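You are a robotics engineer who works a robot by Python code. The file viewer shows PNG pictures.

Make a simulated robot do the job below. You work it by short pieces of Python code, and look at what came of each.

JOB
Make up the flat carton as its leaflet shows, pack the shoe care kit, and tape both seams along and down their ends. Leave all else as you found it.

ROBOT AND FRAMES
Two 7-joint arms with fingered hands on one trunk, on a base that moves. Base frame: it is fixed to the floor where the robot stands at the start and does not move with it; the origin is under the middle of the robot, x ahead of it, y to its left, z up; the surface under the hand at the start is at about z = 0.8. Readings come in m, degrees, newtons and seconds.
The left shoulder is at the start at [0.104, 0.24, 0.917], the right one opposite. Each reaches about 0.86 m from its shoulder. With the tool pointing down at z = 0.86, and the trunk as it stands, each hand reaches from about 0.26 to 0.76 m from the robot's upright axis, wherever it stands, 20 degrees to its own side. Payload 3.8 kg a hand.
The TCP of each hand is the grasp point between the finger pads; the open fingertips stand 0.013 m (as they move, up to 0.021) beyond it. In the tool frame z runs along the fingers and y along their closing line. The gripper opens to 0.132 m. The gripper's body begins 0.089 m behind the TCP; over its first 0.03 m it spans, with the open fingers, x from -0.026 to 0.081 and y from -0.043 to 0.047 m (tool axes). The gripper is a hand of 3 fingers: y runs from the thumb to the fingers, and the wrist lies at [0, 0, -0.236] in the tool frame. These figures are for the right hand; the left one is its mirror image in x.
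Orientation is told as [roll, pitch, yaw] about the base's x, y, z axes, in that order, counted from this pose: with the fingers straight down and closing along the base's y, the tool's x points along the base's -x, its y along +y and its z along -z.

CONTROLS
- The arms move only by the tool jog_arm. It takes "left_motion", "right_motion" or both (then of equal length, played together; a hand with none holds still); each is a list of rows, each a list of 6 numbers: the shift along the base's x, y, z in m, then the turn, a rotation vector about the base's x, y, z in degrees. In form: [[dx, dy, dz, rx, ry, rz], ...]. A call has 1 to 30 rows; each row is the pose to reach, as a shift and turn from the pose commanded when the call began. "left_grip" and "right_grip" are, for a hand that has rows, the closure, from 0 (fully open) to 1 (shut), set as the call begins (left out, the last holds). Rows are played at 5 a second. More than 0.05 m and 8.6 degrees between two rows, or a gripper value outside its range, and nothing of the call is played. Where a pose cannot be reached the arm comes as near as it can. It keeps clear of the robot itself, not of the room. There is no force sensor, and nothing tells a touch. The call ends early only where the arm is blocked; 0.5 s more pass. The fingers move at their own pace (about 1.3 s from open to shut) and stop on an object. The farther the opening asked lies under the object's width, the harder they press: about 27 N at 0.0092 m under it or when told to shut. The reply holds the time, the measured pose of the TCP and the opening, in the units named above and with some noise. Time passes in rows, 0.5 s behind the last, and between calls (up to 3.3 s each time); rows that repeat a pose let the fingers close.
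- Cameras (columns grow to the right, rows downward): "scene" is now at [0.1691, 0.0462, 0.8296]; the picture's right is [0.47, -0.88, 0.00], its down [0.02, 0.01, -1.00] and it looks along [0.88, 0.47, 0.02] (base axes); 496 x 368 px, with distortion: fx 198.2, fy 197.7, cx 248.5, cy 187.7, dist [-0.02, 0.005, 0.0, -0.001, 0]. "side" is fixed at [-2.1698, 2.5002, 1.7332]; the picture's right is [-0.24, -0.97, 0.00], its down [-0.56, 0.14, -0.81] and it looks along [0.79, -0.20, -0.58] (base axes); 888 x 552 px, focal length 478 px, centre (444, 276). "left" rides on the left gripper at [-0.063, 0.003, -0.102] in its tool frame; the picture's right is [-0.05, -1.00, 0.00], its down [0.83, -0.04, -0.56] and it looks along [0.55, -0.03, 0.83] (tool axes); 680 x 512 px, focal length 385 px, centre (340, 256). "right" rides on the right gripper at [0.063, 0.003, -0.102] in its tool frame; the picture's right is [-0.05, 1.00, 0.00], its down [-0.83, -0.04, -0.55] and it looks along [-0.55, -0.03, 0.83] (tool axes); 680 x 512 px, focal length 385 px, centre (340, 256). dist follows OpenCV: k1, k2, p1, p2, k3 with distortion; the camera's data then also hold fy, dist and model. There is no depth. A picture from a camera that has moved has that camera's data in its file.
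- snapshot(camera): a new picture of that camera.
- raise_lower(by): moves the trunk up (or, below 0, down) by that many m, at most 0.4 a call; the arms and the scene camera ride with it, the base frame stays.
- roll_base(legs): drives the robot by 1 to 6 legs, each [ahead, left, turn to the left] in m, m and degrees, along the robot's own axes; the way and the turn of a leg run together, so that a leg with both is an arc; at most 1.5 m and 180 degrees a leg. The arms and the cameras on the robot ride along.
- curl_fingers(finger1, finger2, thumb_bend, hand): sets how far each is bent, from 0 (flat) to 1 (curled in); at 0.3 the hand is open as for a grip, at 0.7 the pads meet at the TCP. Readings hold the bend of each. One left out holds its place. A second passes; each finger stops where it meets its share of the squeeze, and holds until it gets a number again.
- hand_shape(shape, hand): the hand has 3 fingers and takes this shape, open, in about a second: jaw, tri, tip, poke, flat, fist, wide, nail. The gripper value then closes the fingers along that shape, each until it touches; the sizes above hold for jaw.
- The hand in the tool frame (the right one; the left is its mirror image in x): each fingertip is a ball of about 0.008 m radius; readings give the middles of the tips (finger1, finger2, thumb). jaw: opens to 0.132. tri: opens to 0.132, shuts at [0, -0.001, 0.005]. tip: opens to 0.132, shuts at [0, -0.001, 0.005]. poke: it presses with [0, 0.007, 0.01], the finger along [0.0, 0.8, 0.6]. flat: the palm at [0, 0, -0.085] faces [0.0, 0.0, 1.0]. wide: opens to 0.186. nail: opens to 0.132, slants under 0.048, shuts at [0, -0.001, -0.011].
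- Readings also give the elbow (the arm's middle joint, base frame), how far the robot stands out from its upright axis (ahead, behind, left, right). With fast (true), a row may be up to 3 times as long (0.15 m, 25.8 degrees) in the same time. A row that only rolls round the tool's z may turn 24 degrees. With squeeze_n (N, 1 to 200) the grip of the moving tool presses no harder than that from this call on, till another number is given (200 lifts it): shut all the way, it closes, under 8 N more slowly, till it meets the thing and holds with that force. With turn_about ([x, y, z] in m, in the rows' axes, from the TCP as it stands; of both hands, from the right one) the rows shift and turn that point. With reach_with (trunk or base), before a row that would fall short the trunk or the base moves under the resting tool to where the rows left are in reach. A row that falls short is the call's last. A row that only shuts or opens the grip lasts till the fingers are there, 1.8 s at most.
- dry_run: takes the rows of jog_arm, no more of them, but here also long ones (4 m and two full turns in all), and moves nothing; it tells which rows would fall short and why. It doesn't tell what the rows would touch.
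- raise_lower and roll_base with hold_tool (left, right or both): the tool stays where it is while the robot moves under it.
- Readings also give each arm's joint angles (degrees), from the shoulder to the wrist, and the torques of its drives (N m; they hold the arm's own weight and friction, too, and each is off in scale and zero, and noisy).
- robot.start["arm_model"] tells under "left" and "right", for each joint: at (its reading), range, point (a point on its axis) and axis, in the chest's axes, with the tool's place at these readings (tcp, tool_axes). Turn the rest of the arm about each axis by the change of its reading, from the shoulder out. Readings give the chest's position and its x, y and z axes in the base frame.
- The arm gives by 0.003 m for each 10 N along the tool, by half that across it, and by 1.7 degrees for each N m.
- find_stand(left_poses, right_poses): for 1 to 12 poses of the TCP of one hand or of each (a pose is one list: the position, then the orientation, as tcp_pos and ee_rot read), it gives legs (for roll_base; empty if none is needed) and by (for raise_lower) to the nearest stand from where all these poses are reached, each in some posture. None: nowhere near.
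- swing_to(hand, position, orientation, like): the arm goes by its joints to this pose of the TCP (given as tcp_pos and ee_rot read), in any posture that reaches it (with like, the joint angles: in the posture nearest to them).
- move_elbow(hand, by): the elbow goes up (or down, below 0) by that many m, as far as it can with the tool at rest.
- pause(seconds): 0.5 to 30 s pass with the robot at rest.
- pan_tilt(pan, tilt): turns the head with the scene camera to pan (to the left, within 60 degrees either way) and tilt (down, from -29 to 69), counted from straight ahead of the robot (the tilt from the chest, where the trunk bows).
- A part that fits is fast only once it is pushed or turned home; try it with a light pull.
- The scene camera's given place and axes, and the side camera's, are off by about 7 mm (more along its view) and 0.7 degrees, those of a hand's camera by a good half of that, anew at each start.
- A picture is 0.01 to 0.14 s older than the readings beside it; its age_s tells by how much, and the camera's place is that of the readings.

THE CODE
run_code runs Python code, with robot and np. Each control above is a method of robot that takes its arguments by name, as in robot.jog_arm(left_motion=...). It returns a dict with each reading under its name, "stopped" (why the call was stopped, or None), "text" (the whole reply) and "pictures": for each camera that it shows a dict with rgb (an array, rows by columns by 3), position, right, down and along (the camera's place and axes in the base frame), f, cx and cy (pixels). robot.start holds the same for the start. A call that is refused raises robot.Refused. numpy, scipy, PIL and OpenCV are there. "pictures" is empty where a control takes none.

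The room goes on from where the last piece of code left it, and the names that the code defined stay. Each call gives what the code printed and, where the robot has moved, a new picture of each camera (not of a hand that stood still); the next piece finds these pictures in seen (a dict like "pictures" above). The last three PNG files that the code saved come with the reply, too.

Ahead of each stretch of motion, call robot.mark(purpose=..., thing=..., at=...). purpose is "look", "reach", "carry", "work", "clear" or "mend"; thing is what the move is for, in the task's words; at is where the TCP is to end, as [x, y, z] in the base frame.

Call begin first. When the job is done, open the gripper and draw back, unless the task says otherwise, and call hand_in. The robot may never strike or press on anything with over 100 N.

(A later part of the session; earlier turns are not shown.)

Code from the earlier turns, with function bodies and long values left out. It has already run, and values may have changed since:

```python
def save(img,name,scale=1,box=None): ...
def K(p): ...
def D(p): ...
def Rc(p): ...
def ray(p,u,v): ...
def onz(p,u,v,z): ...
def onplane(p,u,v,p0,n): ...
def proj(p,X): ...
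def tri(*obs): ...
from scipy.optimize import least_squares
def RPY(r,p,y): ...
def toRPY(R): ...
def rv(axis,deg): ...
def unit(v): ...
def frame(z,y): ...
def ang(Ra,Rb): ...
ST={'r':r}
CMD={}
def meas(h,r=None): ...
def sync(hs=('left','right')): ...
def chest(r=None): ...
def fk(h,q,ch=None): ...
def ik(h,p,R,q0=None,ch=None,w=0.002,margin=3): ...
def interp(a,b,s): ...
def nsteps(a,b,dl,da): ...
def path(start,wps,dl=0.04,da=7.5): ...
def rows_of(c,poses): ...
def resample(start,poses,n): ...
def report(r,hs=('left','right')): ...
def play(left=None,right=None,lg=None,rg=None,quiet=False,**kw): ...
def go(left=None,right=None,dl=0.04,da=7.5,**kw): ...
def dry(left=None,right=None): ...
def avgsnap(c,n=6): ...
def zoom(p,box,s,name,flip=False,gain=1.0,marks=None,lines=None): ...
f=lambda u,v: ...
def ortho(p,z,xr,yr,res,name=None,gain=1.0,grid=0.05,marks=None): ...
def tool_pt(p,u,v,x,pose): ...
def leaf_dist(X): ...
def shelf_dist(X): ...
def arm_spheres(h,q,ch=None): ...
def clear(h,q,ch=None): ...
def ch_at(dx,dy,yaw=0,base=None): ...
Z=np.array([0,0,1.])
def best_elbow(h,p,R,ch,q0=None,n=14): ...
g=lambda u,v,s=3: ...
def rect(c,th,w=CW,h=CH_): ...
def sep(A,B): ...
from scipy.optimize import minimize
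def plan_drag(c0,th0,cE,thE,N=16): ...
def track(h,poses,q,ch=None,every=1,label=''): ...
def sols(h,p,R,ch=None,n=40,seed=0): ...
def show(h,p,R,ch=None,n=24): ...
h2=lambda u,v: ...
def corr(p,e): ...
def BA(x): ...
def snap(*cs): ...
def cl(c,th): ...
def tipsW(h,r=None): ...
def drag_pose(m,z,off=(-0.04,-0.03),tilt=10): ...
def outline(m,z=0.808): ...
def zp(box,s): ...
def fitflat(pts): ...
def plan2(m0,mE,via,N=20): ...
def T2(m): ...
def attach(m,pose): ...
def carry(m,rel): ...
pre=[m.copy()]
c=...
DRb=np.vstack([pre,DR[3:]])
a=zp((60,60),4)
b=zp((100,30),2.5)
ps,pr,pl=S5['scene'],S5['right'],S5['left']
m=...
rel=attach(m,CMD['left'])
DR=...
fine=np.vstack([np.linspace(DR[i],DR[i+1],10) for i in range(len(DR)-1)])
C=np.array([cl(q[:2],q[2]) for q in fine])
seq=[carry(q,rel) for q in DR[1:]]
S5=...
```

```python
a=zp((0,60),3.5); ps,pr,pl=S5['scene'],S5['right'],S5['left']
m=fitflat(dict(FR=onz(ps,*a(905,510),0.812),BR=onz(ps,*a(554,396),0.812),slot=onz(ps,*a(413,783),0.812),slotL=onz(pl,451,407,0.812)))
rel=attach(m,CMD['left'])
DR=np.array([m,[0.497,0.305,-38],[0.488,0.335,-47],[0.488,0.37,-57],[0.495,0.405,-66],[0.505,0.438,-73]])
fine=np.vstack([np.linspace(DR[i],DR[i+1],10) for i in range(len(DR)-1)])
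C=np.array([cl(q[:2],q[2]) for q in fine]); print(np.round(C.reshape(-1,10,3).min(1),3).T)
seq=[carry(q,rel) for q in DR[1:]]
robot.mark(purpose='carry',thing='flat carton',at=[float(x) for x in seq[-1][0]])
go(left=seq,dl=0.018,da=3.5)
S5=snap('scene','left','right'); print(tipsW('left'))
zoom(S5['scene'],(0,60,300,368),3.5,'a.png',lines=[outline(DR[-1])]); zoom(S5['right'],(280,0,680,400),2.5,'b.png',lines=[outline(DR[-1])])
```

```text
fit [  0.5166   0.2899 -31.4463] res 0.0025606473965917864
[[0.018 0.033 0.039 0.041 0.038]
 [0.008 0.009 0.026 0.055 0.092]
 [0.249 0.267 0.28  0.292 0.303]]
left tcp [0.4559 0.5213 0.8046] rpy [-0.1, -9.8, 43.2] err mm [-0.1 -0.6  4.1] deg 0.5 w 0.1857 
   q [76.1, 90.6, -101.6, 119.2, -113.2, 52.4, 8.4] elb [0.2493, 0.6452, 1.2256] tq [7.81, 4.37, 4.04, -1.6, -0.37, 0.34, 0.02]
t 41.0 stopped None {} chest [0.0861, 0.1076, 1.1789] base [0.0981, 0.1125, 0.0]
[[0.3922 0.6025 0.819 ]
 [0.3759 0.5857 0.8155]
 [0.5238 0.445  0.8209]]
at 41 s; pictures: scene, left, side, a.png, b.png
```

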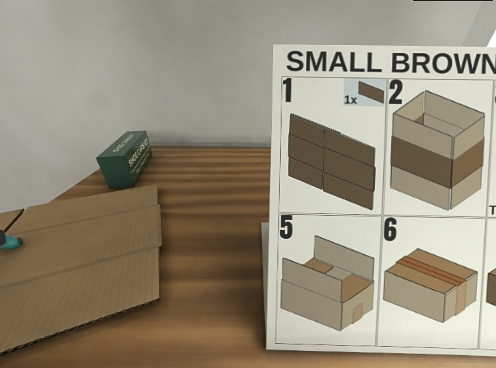

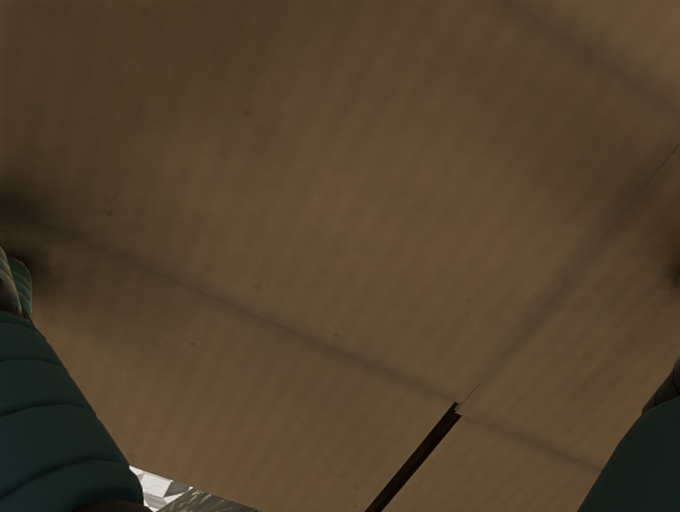

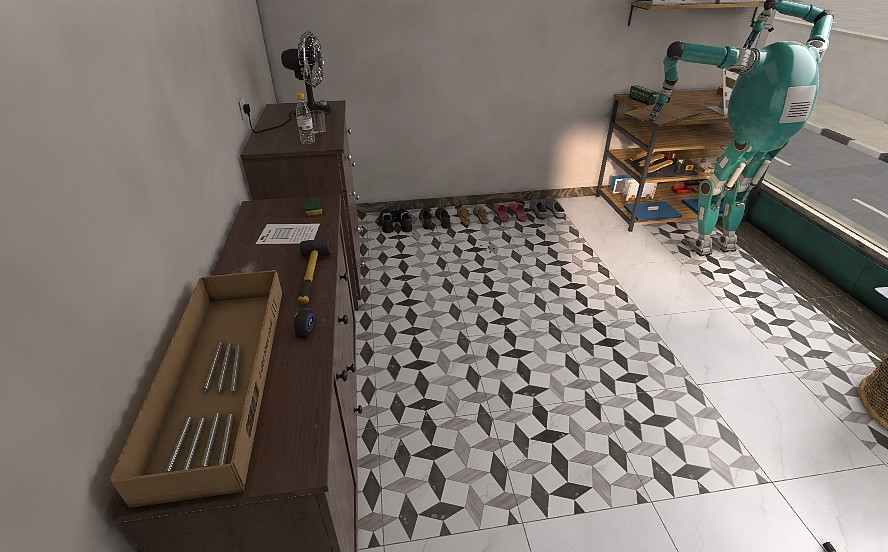

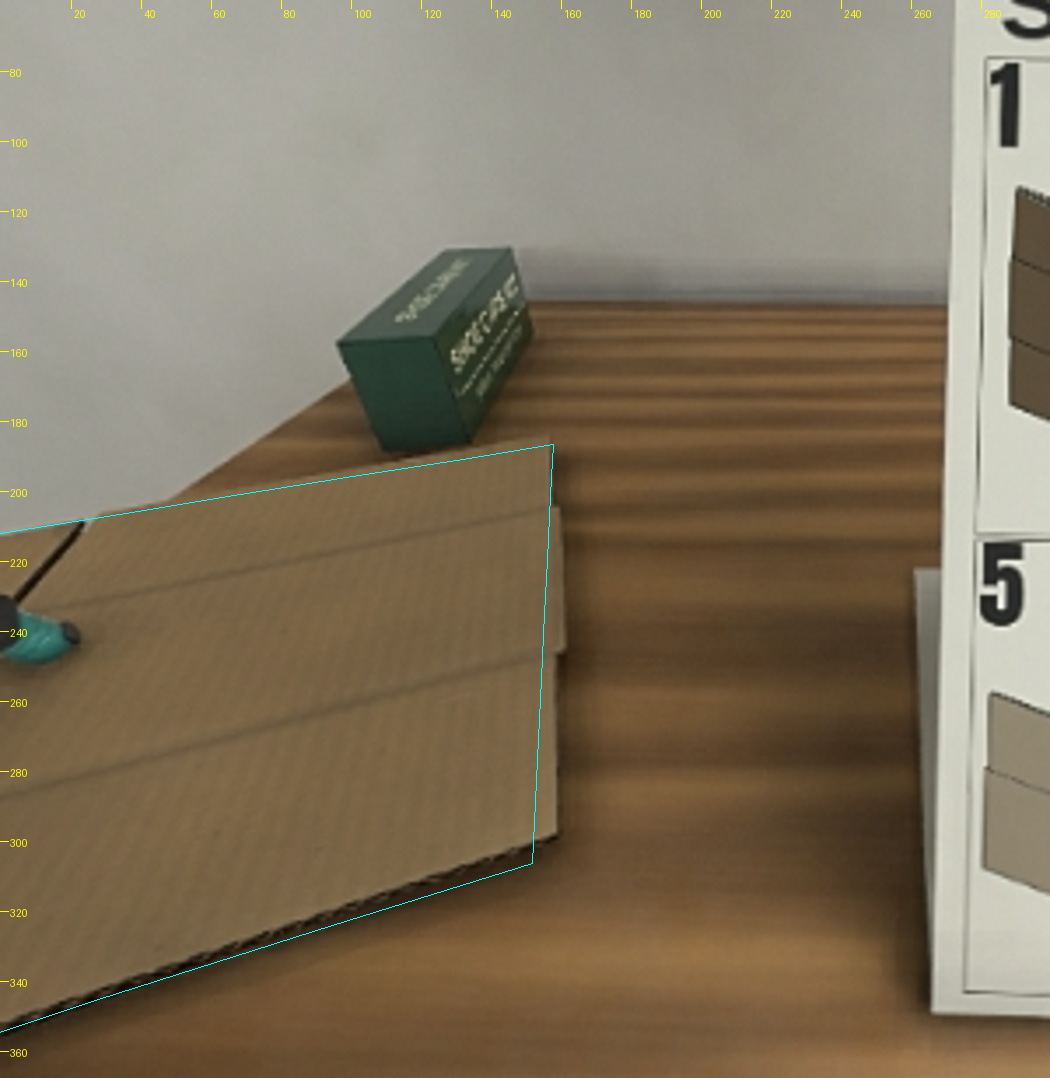

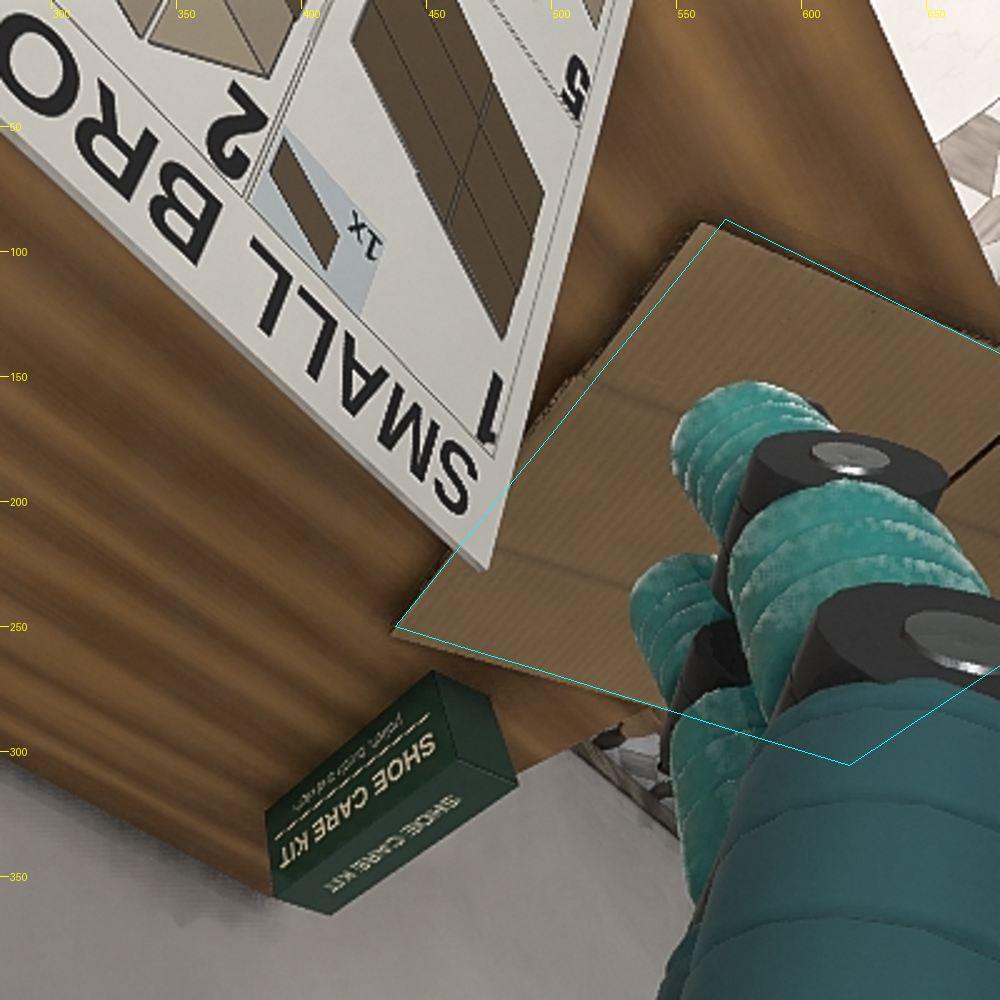

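```python
def leg_to(x,y,hd,cur=None):
    cur=cur or ST['r']['robot x, y, heading']; th=np.radians(hd-cur[2]); d=rv(Z,-cur[2])[:2,:2]@np.array([x-cur[0],y-cur[1]])
    M=np.eye(2) if abs(th)<1e-6 else np.array([[np.sin(th),-(1-np.cos(th))],[1-np.cos(th),np.sin(th)]])/th
    a=np.linalg.solve(M,d); return [float(a[0]),float(a[1]),float(hd-cur[2])]
p,R=CMD['left']
robot.mark(purpose='clear',thing='flat carton',at=[float(x) for x in p+[0,0,0.09]])
go(left=[(p+[0,0,0.012],R),(p+[0,0,0.09],R)],dl=0.03)
S6=snap('scene','left','right')
robot.mark(purpose='reach',thing='flat carton',at=[0.57,0.88,0.89])
r=robot.roll_base(legs=[leg_to(0.075,0.65,-25)]); ST['r']=r; sync(); report(r)
S7=snap('scene','left','right'); save(S7['scene'],'a.png',3)
```

```text
left tcp [0.4559 0.5245 0.8914] rpy [0.2, -9.9, 43.3] err mm [-0.1  2.6  0.9] deg 0.3 w 0.1847 
   q [83.4, 99.5, -95.5, 124.9, -101.8, 62.5, 0.7] elb [0.2116, 0.6511, 1.2595] tq [11.16, 2.91, 8.19, 0.07, -0.11, 0.0, 0.02]
t 42.3 stopped None {} chest [0.0866, 0.1081, 1.1789] base [0.098, 0.1125, 0.0]
left tcp [0.57   0.8708 0.8904] rpy [0.2, -9.9, 18.5] err mm [0. 0. 0.] deg 0.0 w 0.1847 
   q [83.4, 99.5, -95.5, 124.9, -101.8, 62.5, 0.7] elb [0.401, 1.0874, 1.2598] tq [10.71, 3.04, 7.8, 0.17, -0.12, -0.06, 0.05]
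right tcp [0.3848 0.313  1.1683] rpy [-0.5, -11.0, 16.9] err mm [0. 0. 0.] deg 0.0 w 0.1321 
   q [115.5, 73.4, -73.7, 108.6, 114.0, -89.9, -68.3] elb [0.1017, 0.1392, 1.3373] tq [11.37, 1.97, 6.22, -2.68, -0.11, 0.17, 0.03]
t 47.6 stopped None {} chest [0.0625, 0.6473, 1.1791] base [0.0685, 0.6417, -24.4]
at 48 s; pictures: scene, right, left, side, a.png
```

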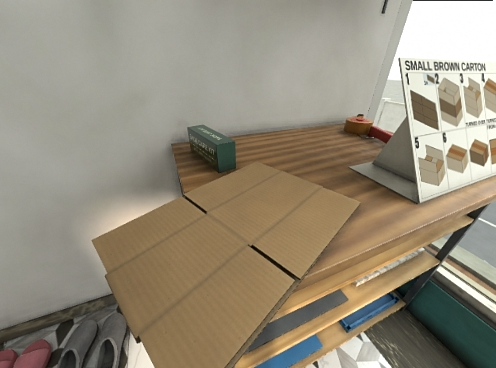

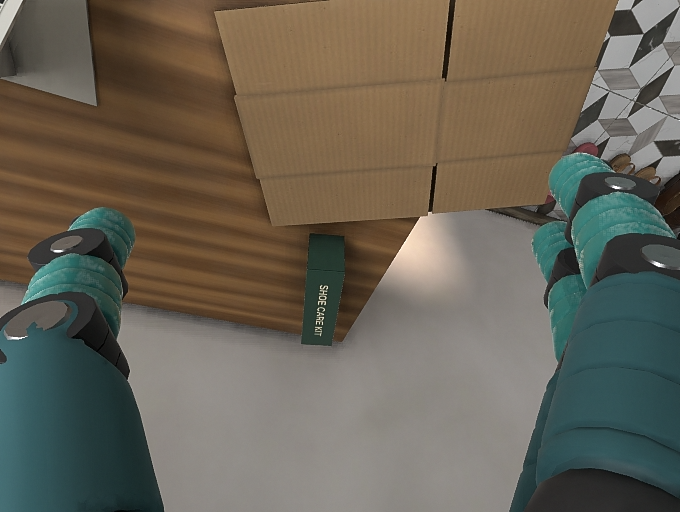

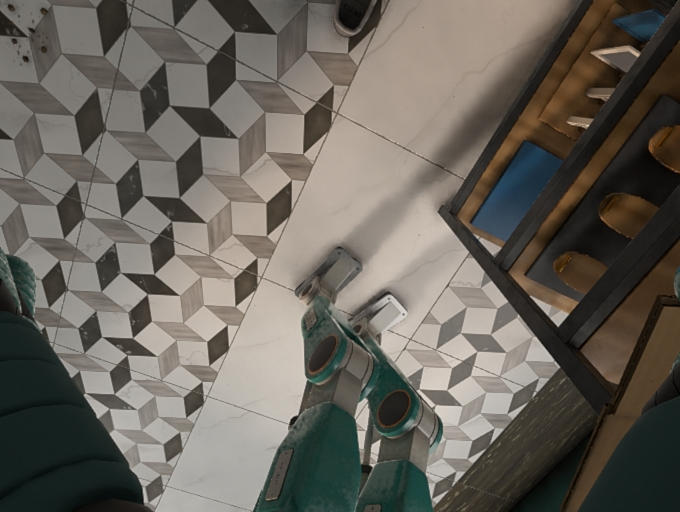

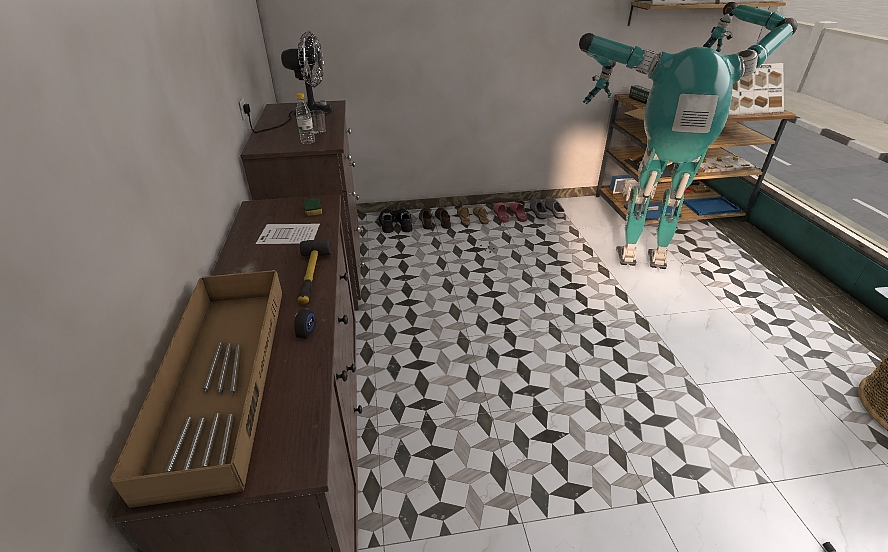

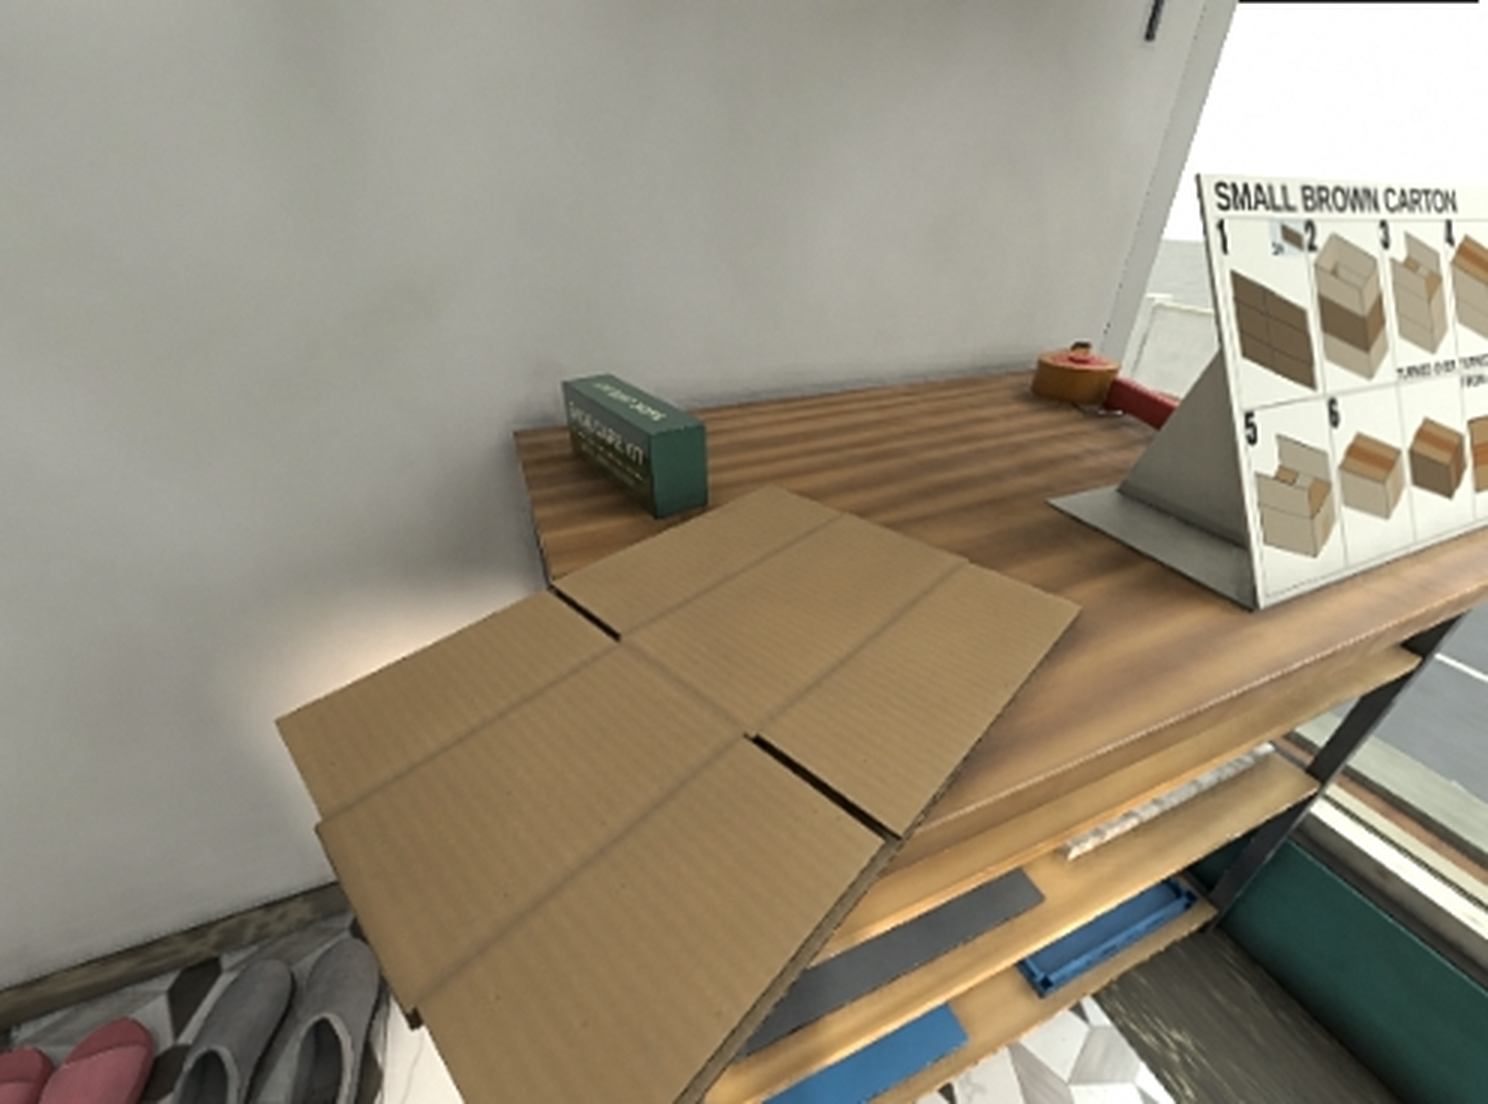

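```python
ps,pr=S7['scene'],S7['right']
Pt={}
for n,s_,r_ in [('notchFar',(315,826),(570,150.5)),('notchNear',(408,1012),(598,67)),('slotN',(757,735),(442,80)),('slotF',(621,637),(432.5,165.5)),('FR',(1081,607),(215,12)),('BR',(772,485),(272,226)),('kitnRb',(707,505),(310,234)),('leafbase',(1046,502),(97,106))]:
    Pt[n]=tri((ps,*g(*s_)),(pr,*r_)); print(n,Pt[n])
print(onz(pr,570,150.5,0.806),onz(pr,598,67,0.806),onz(ps,*g(315,826),0.806),onz(ps,*g(408,1012),0.806))
m=fitflat(dict(FR=onz(pr,215,12,0.813),BR=onz(pr,272,226,0.813),slot=onz(pr,442,80,0.814),BL=onz(ps,*g(276,722),0.806)))
u=unit([np.cos(np.radians(m[2])),np.sin(np.radians(m[2])),0]); v=np.cross(Z,u)
fold=np.r_[m[:2],0.8025]-u*0.204; print('fold',fold,'tips at',fold+0.1*u,'edge y there',0.528-0.083*((fold+0.1*u)[0]-0.375))
Rp=frame(u,Z)
for name,Rm in (('a',rv(Z,70)@CMD['left'][1]),('b',rv(Z,-70)@CMD['left'][1])):
    print(name,ang(Rm,Rp),ang(CMD['left'][1],Rp))
print('pre'); show('left',fold-0.03*u,Rp,n=16)
print('deep'); show('left',fold+0.08*u,Rp,n=16)
```

```text
notchFar (array([0.4826, 0.6448, 0.8112]), [0.0013, 0.0013])
notchNear (array([0.3873, 0.6108, 0.8083]), [0.0003, 0.0003])
slotN (array([0.4405, 0.4469, 0.8117]), [0.0011, 0.0011])
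slotF (array([0.5484, 0.4838, 0.8101]), [0.0008, 0.0008])
FR (array([0.4359, 0.1988, 0.8129]), [0.001, 0.001])
BR (array([0.7039, 0.2881, 0.8121]), [0.0, 0.0])
kitnRb (array([0.7193, 0.3491, 0.7975]), [0.0001, 0.0001])
leafbase (array([0.5742, 0.0603, 0.8016]), [0.0006, 0.0006])
[0.4855 0.6503 0.806 ] [0.3879 0.6127 0.806 ] [0.4862 0.6457 0.806 ] [0.3883 0.6111 0.806 ]
fit [  0.5039   0.4338 -70.9764] res 0.0035407444375402664
fold [0.4374 0.6266 0.8025] tips at [0.47   0.5321 0.8025] edge y there 0.5201142582031105
a 138.7714379000028 172.64609550066314
b 125.59447127895243 172.64609550066314
pre
   [ -21.    8.    4.  107.  108.  -55. -103.] [0.07 0.96 0.88] {'leaf': 0.627, 'shelf': 0.663, 'table': 1.0}
   [ -20.   21.   -7.  107.  123.  -42. -111.] [0.1  1.02 0.9 ] {'leaf': 0.627, 'shelf': 0.663, 'table': 1.0}
   [  25.   66.  -86.  109. -113.  -51.  152.] [0.38 1.07 1.03] {'leaf': 0.627, 'shelf': 0.653, 'table': 1.0}
   [  54.   60. -125.  109.  -96.  -75.  145.] [0.46 1.   1.06] {'leaf': 0.627, 'shelf': 0.605, 'table': 1.0}
   [-20.  21.  -7. 107. -56.  42.  69.] [0.1  1.02 0.9 ] {'leaf': 0.627, 'shelf': 0.663, 'table': 1.0}
   [-19.  27. -11. 107. -48.  37.  63.] [0.12 1.04 0.91] {'leaf': 0.627, 'shelf': 0.663, 'table': 1.0}
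   [-18.  32. -16. 108. -39.  34.  56.] [0.14 1.05 0.92] {'leaf': 0.627, 'shelf': 0.663, 'table': 1.0}
   [-18.  32. -16. 108. -39.  33.  56.] [0.14 1.06 0.92] {'leaf': 0.627, 'shelf': 0.663, 'table': 1.0}
   [-16.  39. -23. 108. -20.  29.  41.] [0.17 1.08 0.94] {'leaf': 0.627, 'shelf': 0.663, 'table': 1.0}
   [  9.  63. -65. 109.  53.  40. -19.] [0.32 1.1  1.  ] {'leaf': 0.627, 'shelf': 0.659, 'table': 1.0}
   [  38.   65. -103.  109.   75.   61.  -32.] [0.41 1.05 1.04] {'leaf': 0.627, 'shelf': 0.642, 'table': 1.0}
   [  40.   65. -106.  109.   76.   62.  -32.] [0.42 1.04 1.04] {'leaf': 0.627, 'shelf': 0.639, 'table': 1.0}
   [  65.   51. -142.  108.   92.   88.  -35.] [0.49 0.94 1.06] {'leaf': 0.627, 'shelf': 0.551, 'table': 1.0}
deep
   [ -8.   8.  -8. 102. 103. -40. -99.] [0.14 0.93 0.86] {'leaf': 0.525, 'shelf': 0.611, 'table': 1.0}
   [  -6.   17.  -17.  102.  116.  -30. -105.] [0.17 0.96 0.87] {'leaf': 0.525, 'shelf': 0.611, 'table': 1.0}
   [  23.   51.  -68.  103. -112.  -32.  150.] [0.36 1.03 0.96] {'leaf': 0.525, 'shelf': 0.611, 'table': 1.0}
   [  62.   48. -122.  103.  -82.  -70.  144.] [0.48 0.92 1.05] {'leaf': 0.525, 'shelf': 0.548, 'table': 1.0}
   [ -7.  16. -15. 102. -67.  32.  76.] [0.16 0.96 0.87] {'leaf': 0.525, 'shelf': 0.611, 'table': 1.0}
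   [ -7.  17. -16. 102. -65.  30.  75.] [0.16 0.96 0.87] {'leaf': 0.525, 'shelf': 0.611, 'table': 1.0}
   [ -4.  24. -23. 102. -50.  23.  65.] [0.19 0.99 0.88] {'leaf': 0.525, 'shelf': 0.611, 'table': 1.0}
   [ -4.  25. -24. 102. -47.  22.  63.] [0.2  0.99 0.88] {'leaf': 0.525, 'shelf': 0.611, 'table': 1.0}
   [ -0.  32. -31. 102. -24.  18.  45.] [0.23 1.01 0.89] {'leaf': 0.525, 'shelf': 0.611, 'table': 1.0}
   [ 17.  49. -59. 103.  58.  26. -24.] [0.34 1.03 0.95] {'leaf': 0.525, 'shelf': 0.611, 'table': 1.0}
   [ 42.  54. -94. 104.  85.  50. -36.] [0.43 0.99 1.01] {'leaf': 0.525, 'shelf': 0.611, 'table': 1.0}
   [ 42.  54. -95. 104.  85.  50. -36.] [0.43 0.99 1.01] {'leaf': 0.525, 'shelf': 0.611, 'table': 1.0}
   [  76.   36. -144.  103.  111.   89.  -30.] [0.5  0.83 1.07] {'leaf': 0.525, 'shelf': 0.461, 'table': 1.0}
at 48 s; pictures: none, as the robot has not moved
```

```python
u=unit([0.331,-0.944,0]); v=np.cross(Z,u); fold=np.array([0.437,0.630,0.804]); Rp=frame(u,Z)
q0=np.array(ST['r']['left_joint angles'])
for like in ([20,65,-80,109,60,48,-25],[-10,45,-35,108,0,30,25]):
    qL,e1,e2=ik('left',fold-0.05*u,Rp,like); print(np.round(qL),e1,e2)
    for s in np.linspace(0,1,7):
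        q=q0*(1-s)+qL*s; a=fk('left',q); print('  ',np.round(a[0],2),np.round(a[1][:,2],2),np.round(a[2][3],2),np.round(a[2][5],2))
u2=unit([np.cos(np.radians(-118)),np.sin(np.radians(-118)),0]); n2=np.cross(Z,u2)
FRf=np.array([0.455,0.245,0.94]); FLf=FRf-0.408*u2
seq=path((fold+0.081*u,Rp),[(FLf+0.081*u2+[0,0,0.01],frame(u2,-n2))],0.04,10)
_=track('left',seq,qL,every=2)
Rr=frame(-u2,np.cross(-u2,Z)); print('right x axis',Rr[:,0])
show('right',FRf-0.081*u2,Rr,n=12)
```

```text
[ 18.  68. -80. 110.  61.  50. -24.] 0.0003424890943625788 8.026754330740712e-05
   [0.57 0.87 0.89] [ 0.16  0.06 -0.99] [0.4  1.09 1.26] [0.53 0.86 1.12]
   [0.45 0.83 0.84] [-0.34 -0.1  -0.94] [0.42 1.08 1.23] [0.53 0.86 1.07]
   [0.35 0.78 0.85] [-0.68 -0.34 -0.66] [0.43 1.08 1.2 ] [0.51 0.86 1.01]
   [0.31 0.72 0.88] [-0.74 -0.62 -0.28] [0.43 1.08 1.15] [0.49 0.87 0.95]
   [0.33 0.67 0.9 ] [-0.51 -0.86  0.03] [0.41 1.08 1.11] [0.45 0.88 0.89]
   [0.38 0.65 0.88] [-0.1  -0.99  0.14] [0.39 1.09 1.07] [0.4  0.89 0.84]
   [0.42 0.68 0.8 ] [ 0.33 -0.94  0.  ] [0.35 1.09 1.03] [0.34 0.9  0.8 ]
[-15.  48. -29. 109.   1.  30.  23.] 0.0007068992274716985 0.0002665876397457123
   [0.57 0.87 0.89] [ 0.16  0.06 -0.99] [0.4  1.09 1.26] [0.53 0.86 1.12]
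   [0.49 0.8  0.83] [-0.19 -0.13 -0.97] [0.43 1.07 1.21] [0.53 0.84 1.06]
   [0.4  0.73 0.81] [-0.47 -0.37 -0.8 ] [0.43 1.07 1.15] [0.51 0.82 1.  ]
   [0.34 0.67 0.82] [-0.58 -0.64 -0.5 ] [0.41 1.07 1.08] [0.48 0.82 0.94]
   [0.34 0.62 0.84] [-0.45 -0.87 -0.19] [0.36 1.08 1.02] [0.45 0.83 0.89]
   [0.37 0.62 0.84] [-0.11 -0.99  0.  ] [0.29 1.1  0.98] [0.4  0.86 0.84]
   [0.42 0.68 0.8 ] [ 0.33 -0.94  0.  ] [0.2  1.11 0.96] [0.34 0.9  0.8 ]
 0 [  6.  38. -37. 100.  -4.  23.  23.] 0.0 0.0 {'leaf': 0.529, 'shelf': 0.593, 'table': 1.0} elb [0.27 1.02 0.91]
 2 [ 15.  41. -37.  92.  -9.  36.  18.] 0.0 0.0 {'leaf': 0.532, 'shelf': 0.554, 'table': 1.0} elb [0.32 1.01 0.92]
 4 [ 24.  42. -37.  83. -15.  49.  12.] 0.0 0.0 {'leaf': 0.535, 'shelf': 0.51, 'table': 1.0} elb [0.37 0.99 0.94]
 6 [ 35.  43. -37.  72. -21.  62.   5.] 0.0 0.0 {'leaf': 0.535, 'shelf': 0.463, 'table': 1.0} elb [0.41 0.96 0.97]
 8 [ 47.  42. -38.  60. -27.  75.  -5.] 0.0 0.0 {'leaf': 0.534, 'shelf': 0.413, 'table': 1.0} elb [0.45 0.92 1.  ]
 9 [ 53.  41. -39.  53. -30.  81. -11.] 0.0 0.0 {'leaf': 0.532, 'shelf': 0.387, 'table': 1.0} elb [0.47 0.9  1.02]
right x axis [0. 0. 1.]
   [ 39.  35. -17.  67. 130. -76.   0.] [0.1  0.2  0.96] {'leaf': 0.025, 'shelf': 0.429, 'table': 0.09}
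   [ 41.  41. -27.  67. 141. -71.  -5.] [0.09 0.18 0.98] {'leaf': 0.025, 'shelf': 0.429, 'table': 0.09}
   [ 45.  47. -40.  67. 154. -67. -11.] [0.1  0.16 1.01] {'leaf': 0.025, 'shelf': 0.429, 'table': 0.09}
   [ 48.  49. -47.  68. 161. -66. -15.] [0.1  0.15 1.02] {'leaf': 0.025, 'shelf': 0.429, 'table': 0.09}
   [  68.   56.  -89.   68. -161.  -66.  -38.] [0.13 0.13 1.11] {'leaf': 0.025, 'shelf': 0.428, 'table': 0.09}
   [ 45.  46. -39.  67. -27.  67. 169.] [0.1  0.16 1.01] {'leaf': 0.025, 'shelf': 0.429, 'table': 0.09}
   [ 57.  54. -67.  68.  -0.  64. 154.] [0.11 0.13 1.06] {'leaf': 0.025, 'shelf': 0.429, 'table': 0.09}
   [  76.   56. -104.   68.   31.   68.  135.] [0.15 0.13 1.13] {'leaf': 0.025, 'shelf': 0.429, 'table': 0.09}
at 48 s; pictures: none, as the robot has not moved
```

```python
qT,_,_=ik('left',fold-0.05*u,Rp,[5,58,-58,109,35,36,-5])
pA=CMD['left'][0]; pB=fold-0.035*u; N=26; seq=[]
for i in range(1,N+1):
    s=i/N; sr=min(1,s/0.85); R=fk('left',q0*(1-sr)+qT*sr)[1] if sr<1 else Rp
    mid=np.array([0.40,0.82,0.80]); seq.append(((1-s)**2*pA+2*s*(1-s)*mid+s*s*pB,R))
print(max(ang(a[1],b[1]) for a,b in zip([CMD['left']]+seq,seq)))
seq=path(CMD['left'],seq,0.04,8.3); print(len(seq))
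txt=dry(left=seq); print(txt)
if txt.startswith('every'):
    robot.mark(purpose='reach',thing='flat carton',at=[float(x) for x in fold+0.08*u])
    r=robot.hand_shape(shape='jaw',hand='left'); ST['r']=r
    play(left=seq,lg=0.55)
    S8=snap('scene','left','right'); print(tipsW('left'))
    fl=[fold+0.056*v,fold-0.056*v]
    zoom(S8['left'],(0,0,680,512),2,'a.png',gain=1.5,lines=[fl]); zoom(S8['scene'],(0,150,250,368),4,'b.png',lines=[fl])
```

```text
9.563946702597669
41
left hand would fall short: row 26, 27, 28, 29, 30 (row 26: joint 3, 6 at its end (1 is at the shoulder); short by 0.001 m and 111.0 degrees; another posture of the arm reaches the last pose; with reach_with the robot looks for a place from which the rows are in reach)
left fingertips at the last pose, as now bent (base frame): [[0.41, 0.672, 0.907], [0.433, 0.679, 0.905], [0.42, 0.678, 0.703]]
at 48 s; pictures: scene, side
```

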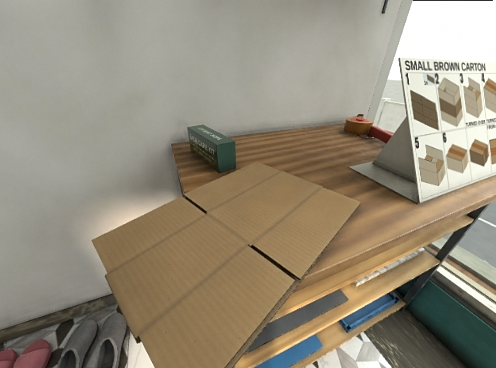

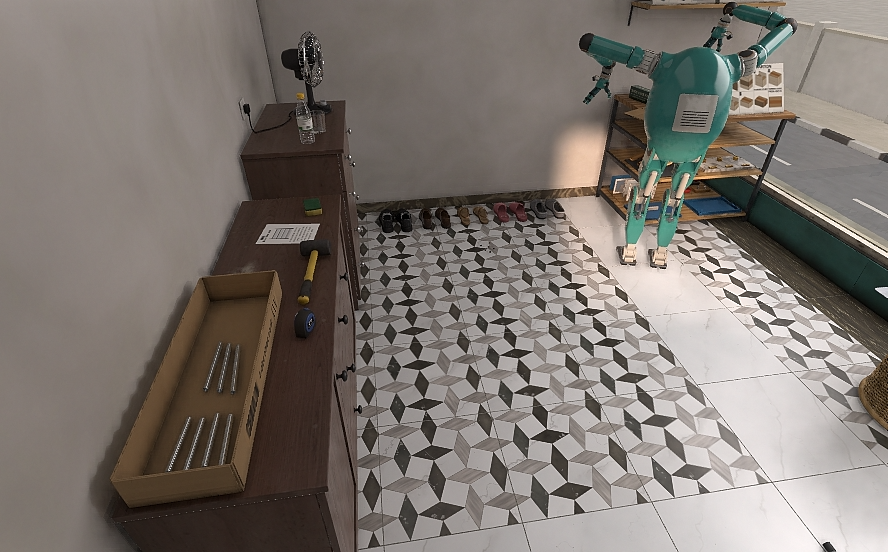

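```python
JAW=np.array([[-0.012,0.074,0.005],[0.012,0.074,0.005],[0,-0.075,0.004],[-0.07,0,-0.1]])
def flat_dist(X):
    d=X-fold; a=np.maximum(-(d@u),0); b=np.maximum(np.abs(d@v)-0.142,0); return np.sqrt(a*a+b*b+d[:,2]**2)
for back in (0.09,0.13):
  for like in ([20,70,-80,109,60,48,-25],[-15,55,-35,110,10,30,15]):
    tgt=fold-back*u+0.03*v
    qL,e1,e2=ik('left',tgt,Rp,like); ds=[]
    for s in np.linspace(0,1,12):
        a=fk('left',q0*(1-s)+qL*s); ds.append(flat_dist(a[0]+JAW@a[1].T).min())
    print(back,np.round(qL),np.round(ds,2))
```

```text
0.09 [ 18.  73. -82. 106.  57.  57. -17.] [0.15 0.13 0.13 0.13 0.12 0.11 0.09 0.08 0.06 0.05 0.07 0.11]
0.09 [-15.  57. -32. 105.  13.  38.  18.] [0.15 0.11 0.09 0.07 0.06 0.05 0.03 0.03 0.03 0.04 0.07 0.11]
0.13 [ 15.  76. -84. 105.  54.  62. -15.] [0.15 0.13 0.14 0.14 0.14 0.13 0.12 0.1  0.09 0.09 0.1  0.15]
0.13 [-20.  60. -30. 104.  13.  44.  17.] [0.15 0.12 0.1  0.09 0.08 0.07 0.06 0.06 0.06 0.07 0.1  0.15]
at 48 s; pictures: none, as the robot has not moved
```

```python
tgt=fold-0.13*u+0.02*v
qL,e1,e2=ik('left',tgt,Rp,[15,76,-84,105,54,62,-15])
robot.mark(purpose='reach',thing='flat carton',at=[float(x) for x in fold+0.08*u])
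r=robot.hand_shape(shape='jaw',hand='left'); ST['r']=r
def swing(h,p,R,like):
    r=robot.swing_to(hand=h,position=[float(x) for x in p],orientation=[float(x) for x in toRPY(R)],like=[float(x) for x in like]); ST['r']=r; CMD[h]=(np.array(p,float),R); report(r,[h]); return r
swing('left',tgt,Rp,qL)
print(dry(left=[(fold-0.03*u,Rp),(fold+0.08*u,Rp)]))
go(left=[(fold-0.025*u,Rp)],lg=0.5,dl=0.03)
S8=snap('scene','left','right'); print(tipsW('left'))
fl=[fold+0.056*v,fold-0.056*v]
zoom(S8['left'],(0,0,680,512),2,'a.png',gain=1.5,lines=[fl]); zoom(S8['scene'],(0,150,250,368),4,'b.png',lines=[fl])
```

```text
left tcp [0.4132 0.7592 0.8046] rpy [90.2, -0.1, -160.6] err mm [ 0.3 -0.1  0.6] deg 0.2 w 0.1314 
   q [12.3, 75.7, -80.4, 106.0, 52.5, 60.6, -15.2] elb [0.3383, 1.1208, 1.0669] tq [3.88, 6.82, 3.46, 4.46, -0.21, 0.74, 0.09]
t 52.7 stopped None {} chest [0.06, 0.647, 1.1783] base [0.0685, 0.6418, -24.4]
every row is in reach
left fingertips at the last pose, as now bent (base frame): [[0.454, 0.546, 0.878], [0.476, 0.554, 0.878], [0.465, 0.551, 0.729]]
left tcp [0.4291 0.6528 0.8049] rpy [90.2, -0.1, -160.7] err mm [ 0.4 -0.8  0.9] deg 0.2 w 0.0782 
   q [17.6, 65.1, -75.6, 109.2, 61.6, 45.9, -24.6] elb [0.3486, 1.0833, 1.0192] tq [5.16, 5.83, 4.83, 6.21, -0.21, 0.67, 0.05]
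t 54.0 stopped None {} chest [0.0602, 0.6469, 1.1781] base [0.0685, 0.6418, -24.4]
[[0.4206 0.6438 0.8481]
 [0.4425 0.6518 0.8497]
 [0.4312 0.6492 0.7562]]
at 54 s; pictures: scene, left, side, a.png, b.png
```

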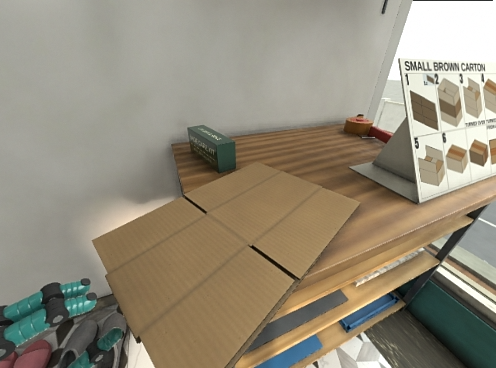

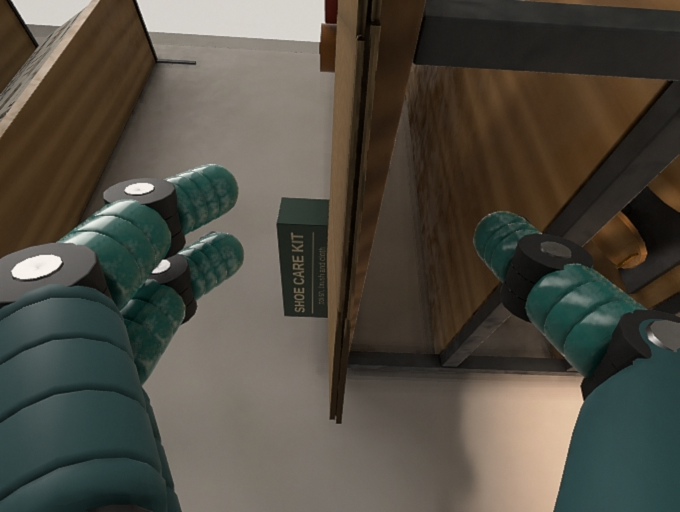

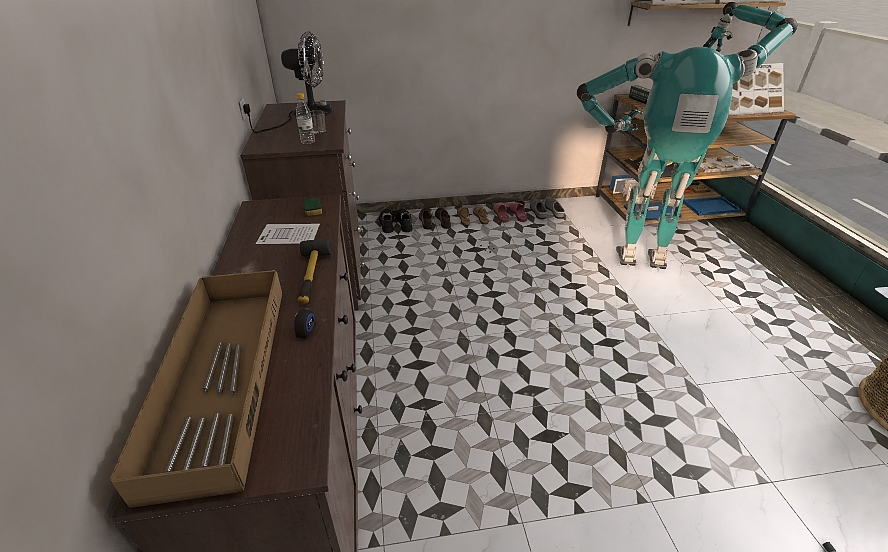

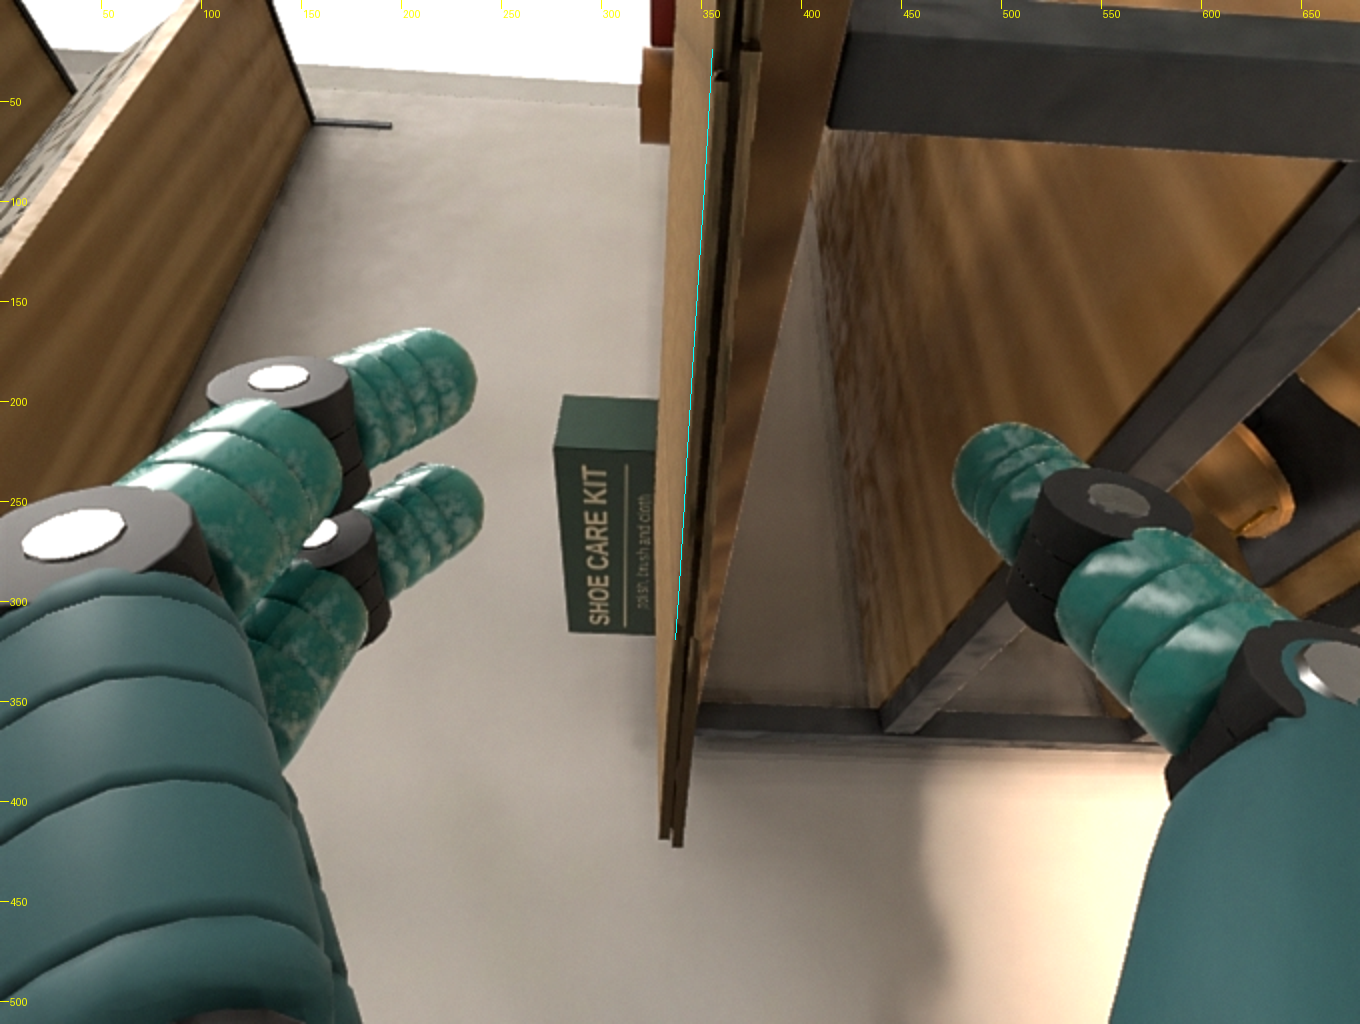

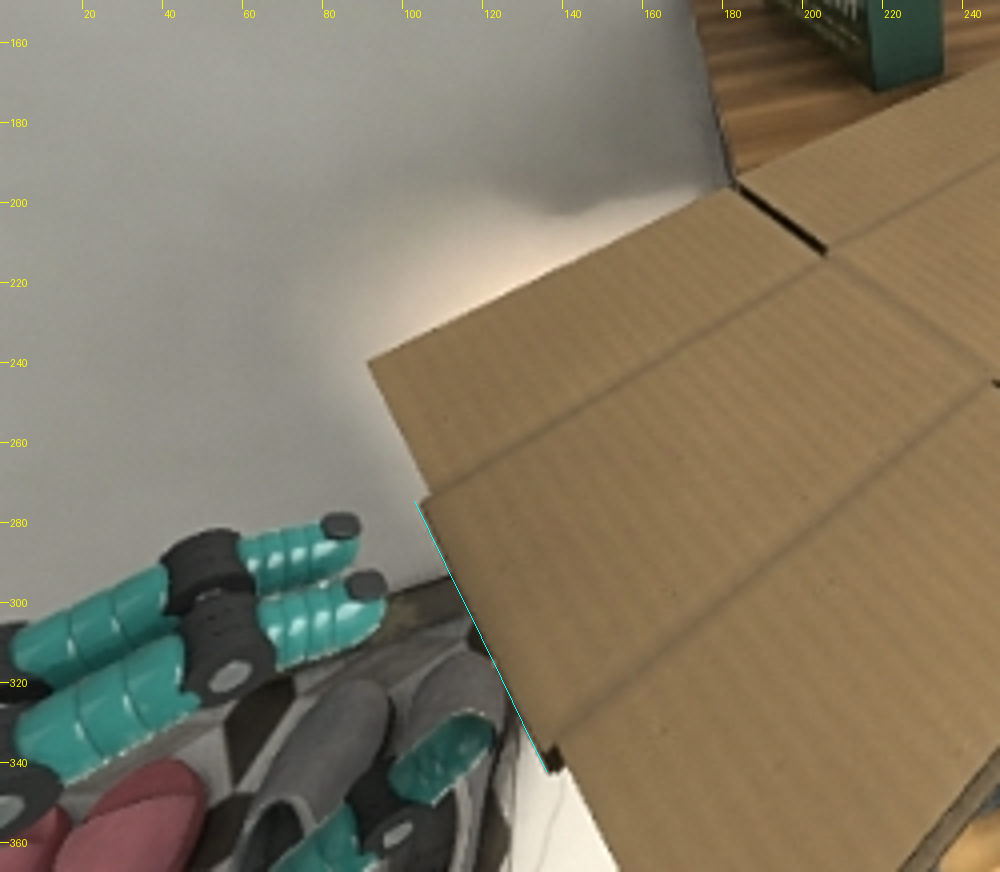

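```python
fold[2]=0.8015
go(left=[(fold+0.079*u,Rp)],dl=0.025,quiet=True)
r=play(left=[CMD['left']],lg=1.0)
print(r['left_fingertips'],r['left_bend'])
S8=snap('scene','left','right')
zoom(S8['scene'],(0,130,330,368),3.5,'b.png')
```

```text
left tcp [0.4626 0.5543 0.8013] rpy [90.3, -0.1, -160.7] err mm [-0.5 -1.1 -0.2] deg 0.3 w 0.0066 
   q [24.7, 52.2, -71.1, 103.2, 70.0, 35.0, -30.4] elb [0.3685, 1.026, 0.9682] tq [7.66, 4.02, 4.54, 4.93, -0.19, 0.32, 0.12]
t 58.4 stopped None {} chest [0.0603, 0.6468, 1.178] base [0.0685, 0.6418, -24.4]
[[-0.0121, 0.0139, 0.0048], [0.0121, 0.0142, 0.005], [0.0004, -0.0068, 0.0025]] [0.67, 0.67, 0.7]
at 58 s; pictures: scene, left, side, b.png
```

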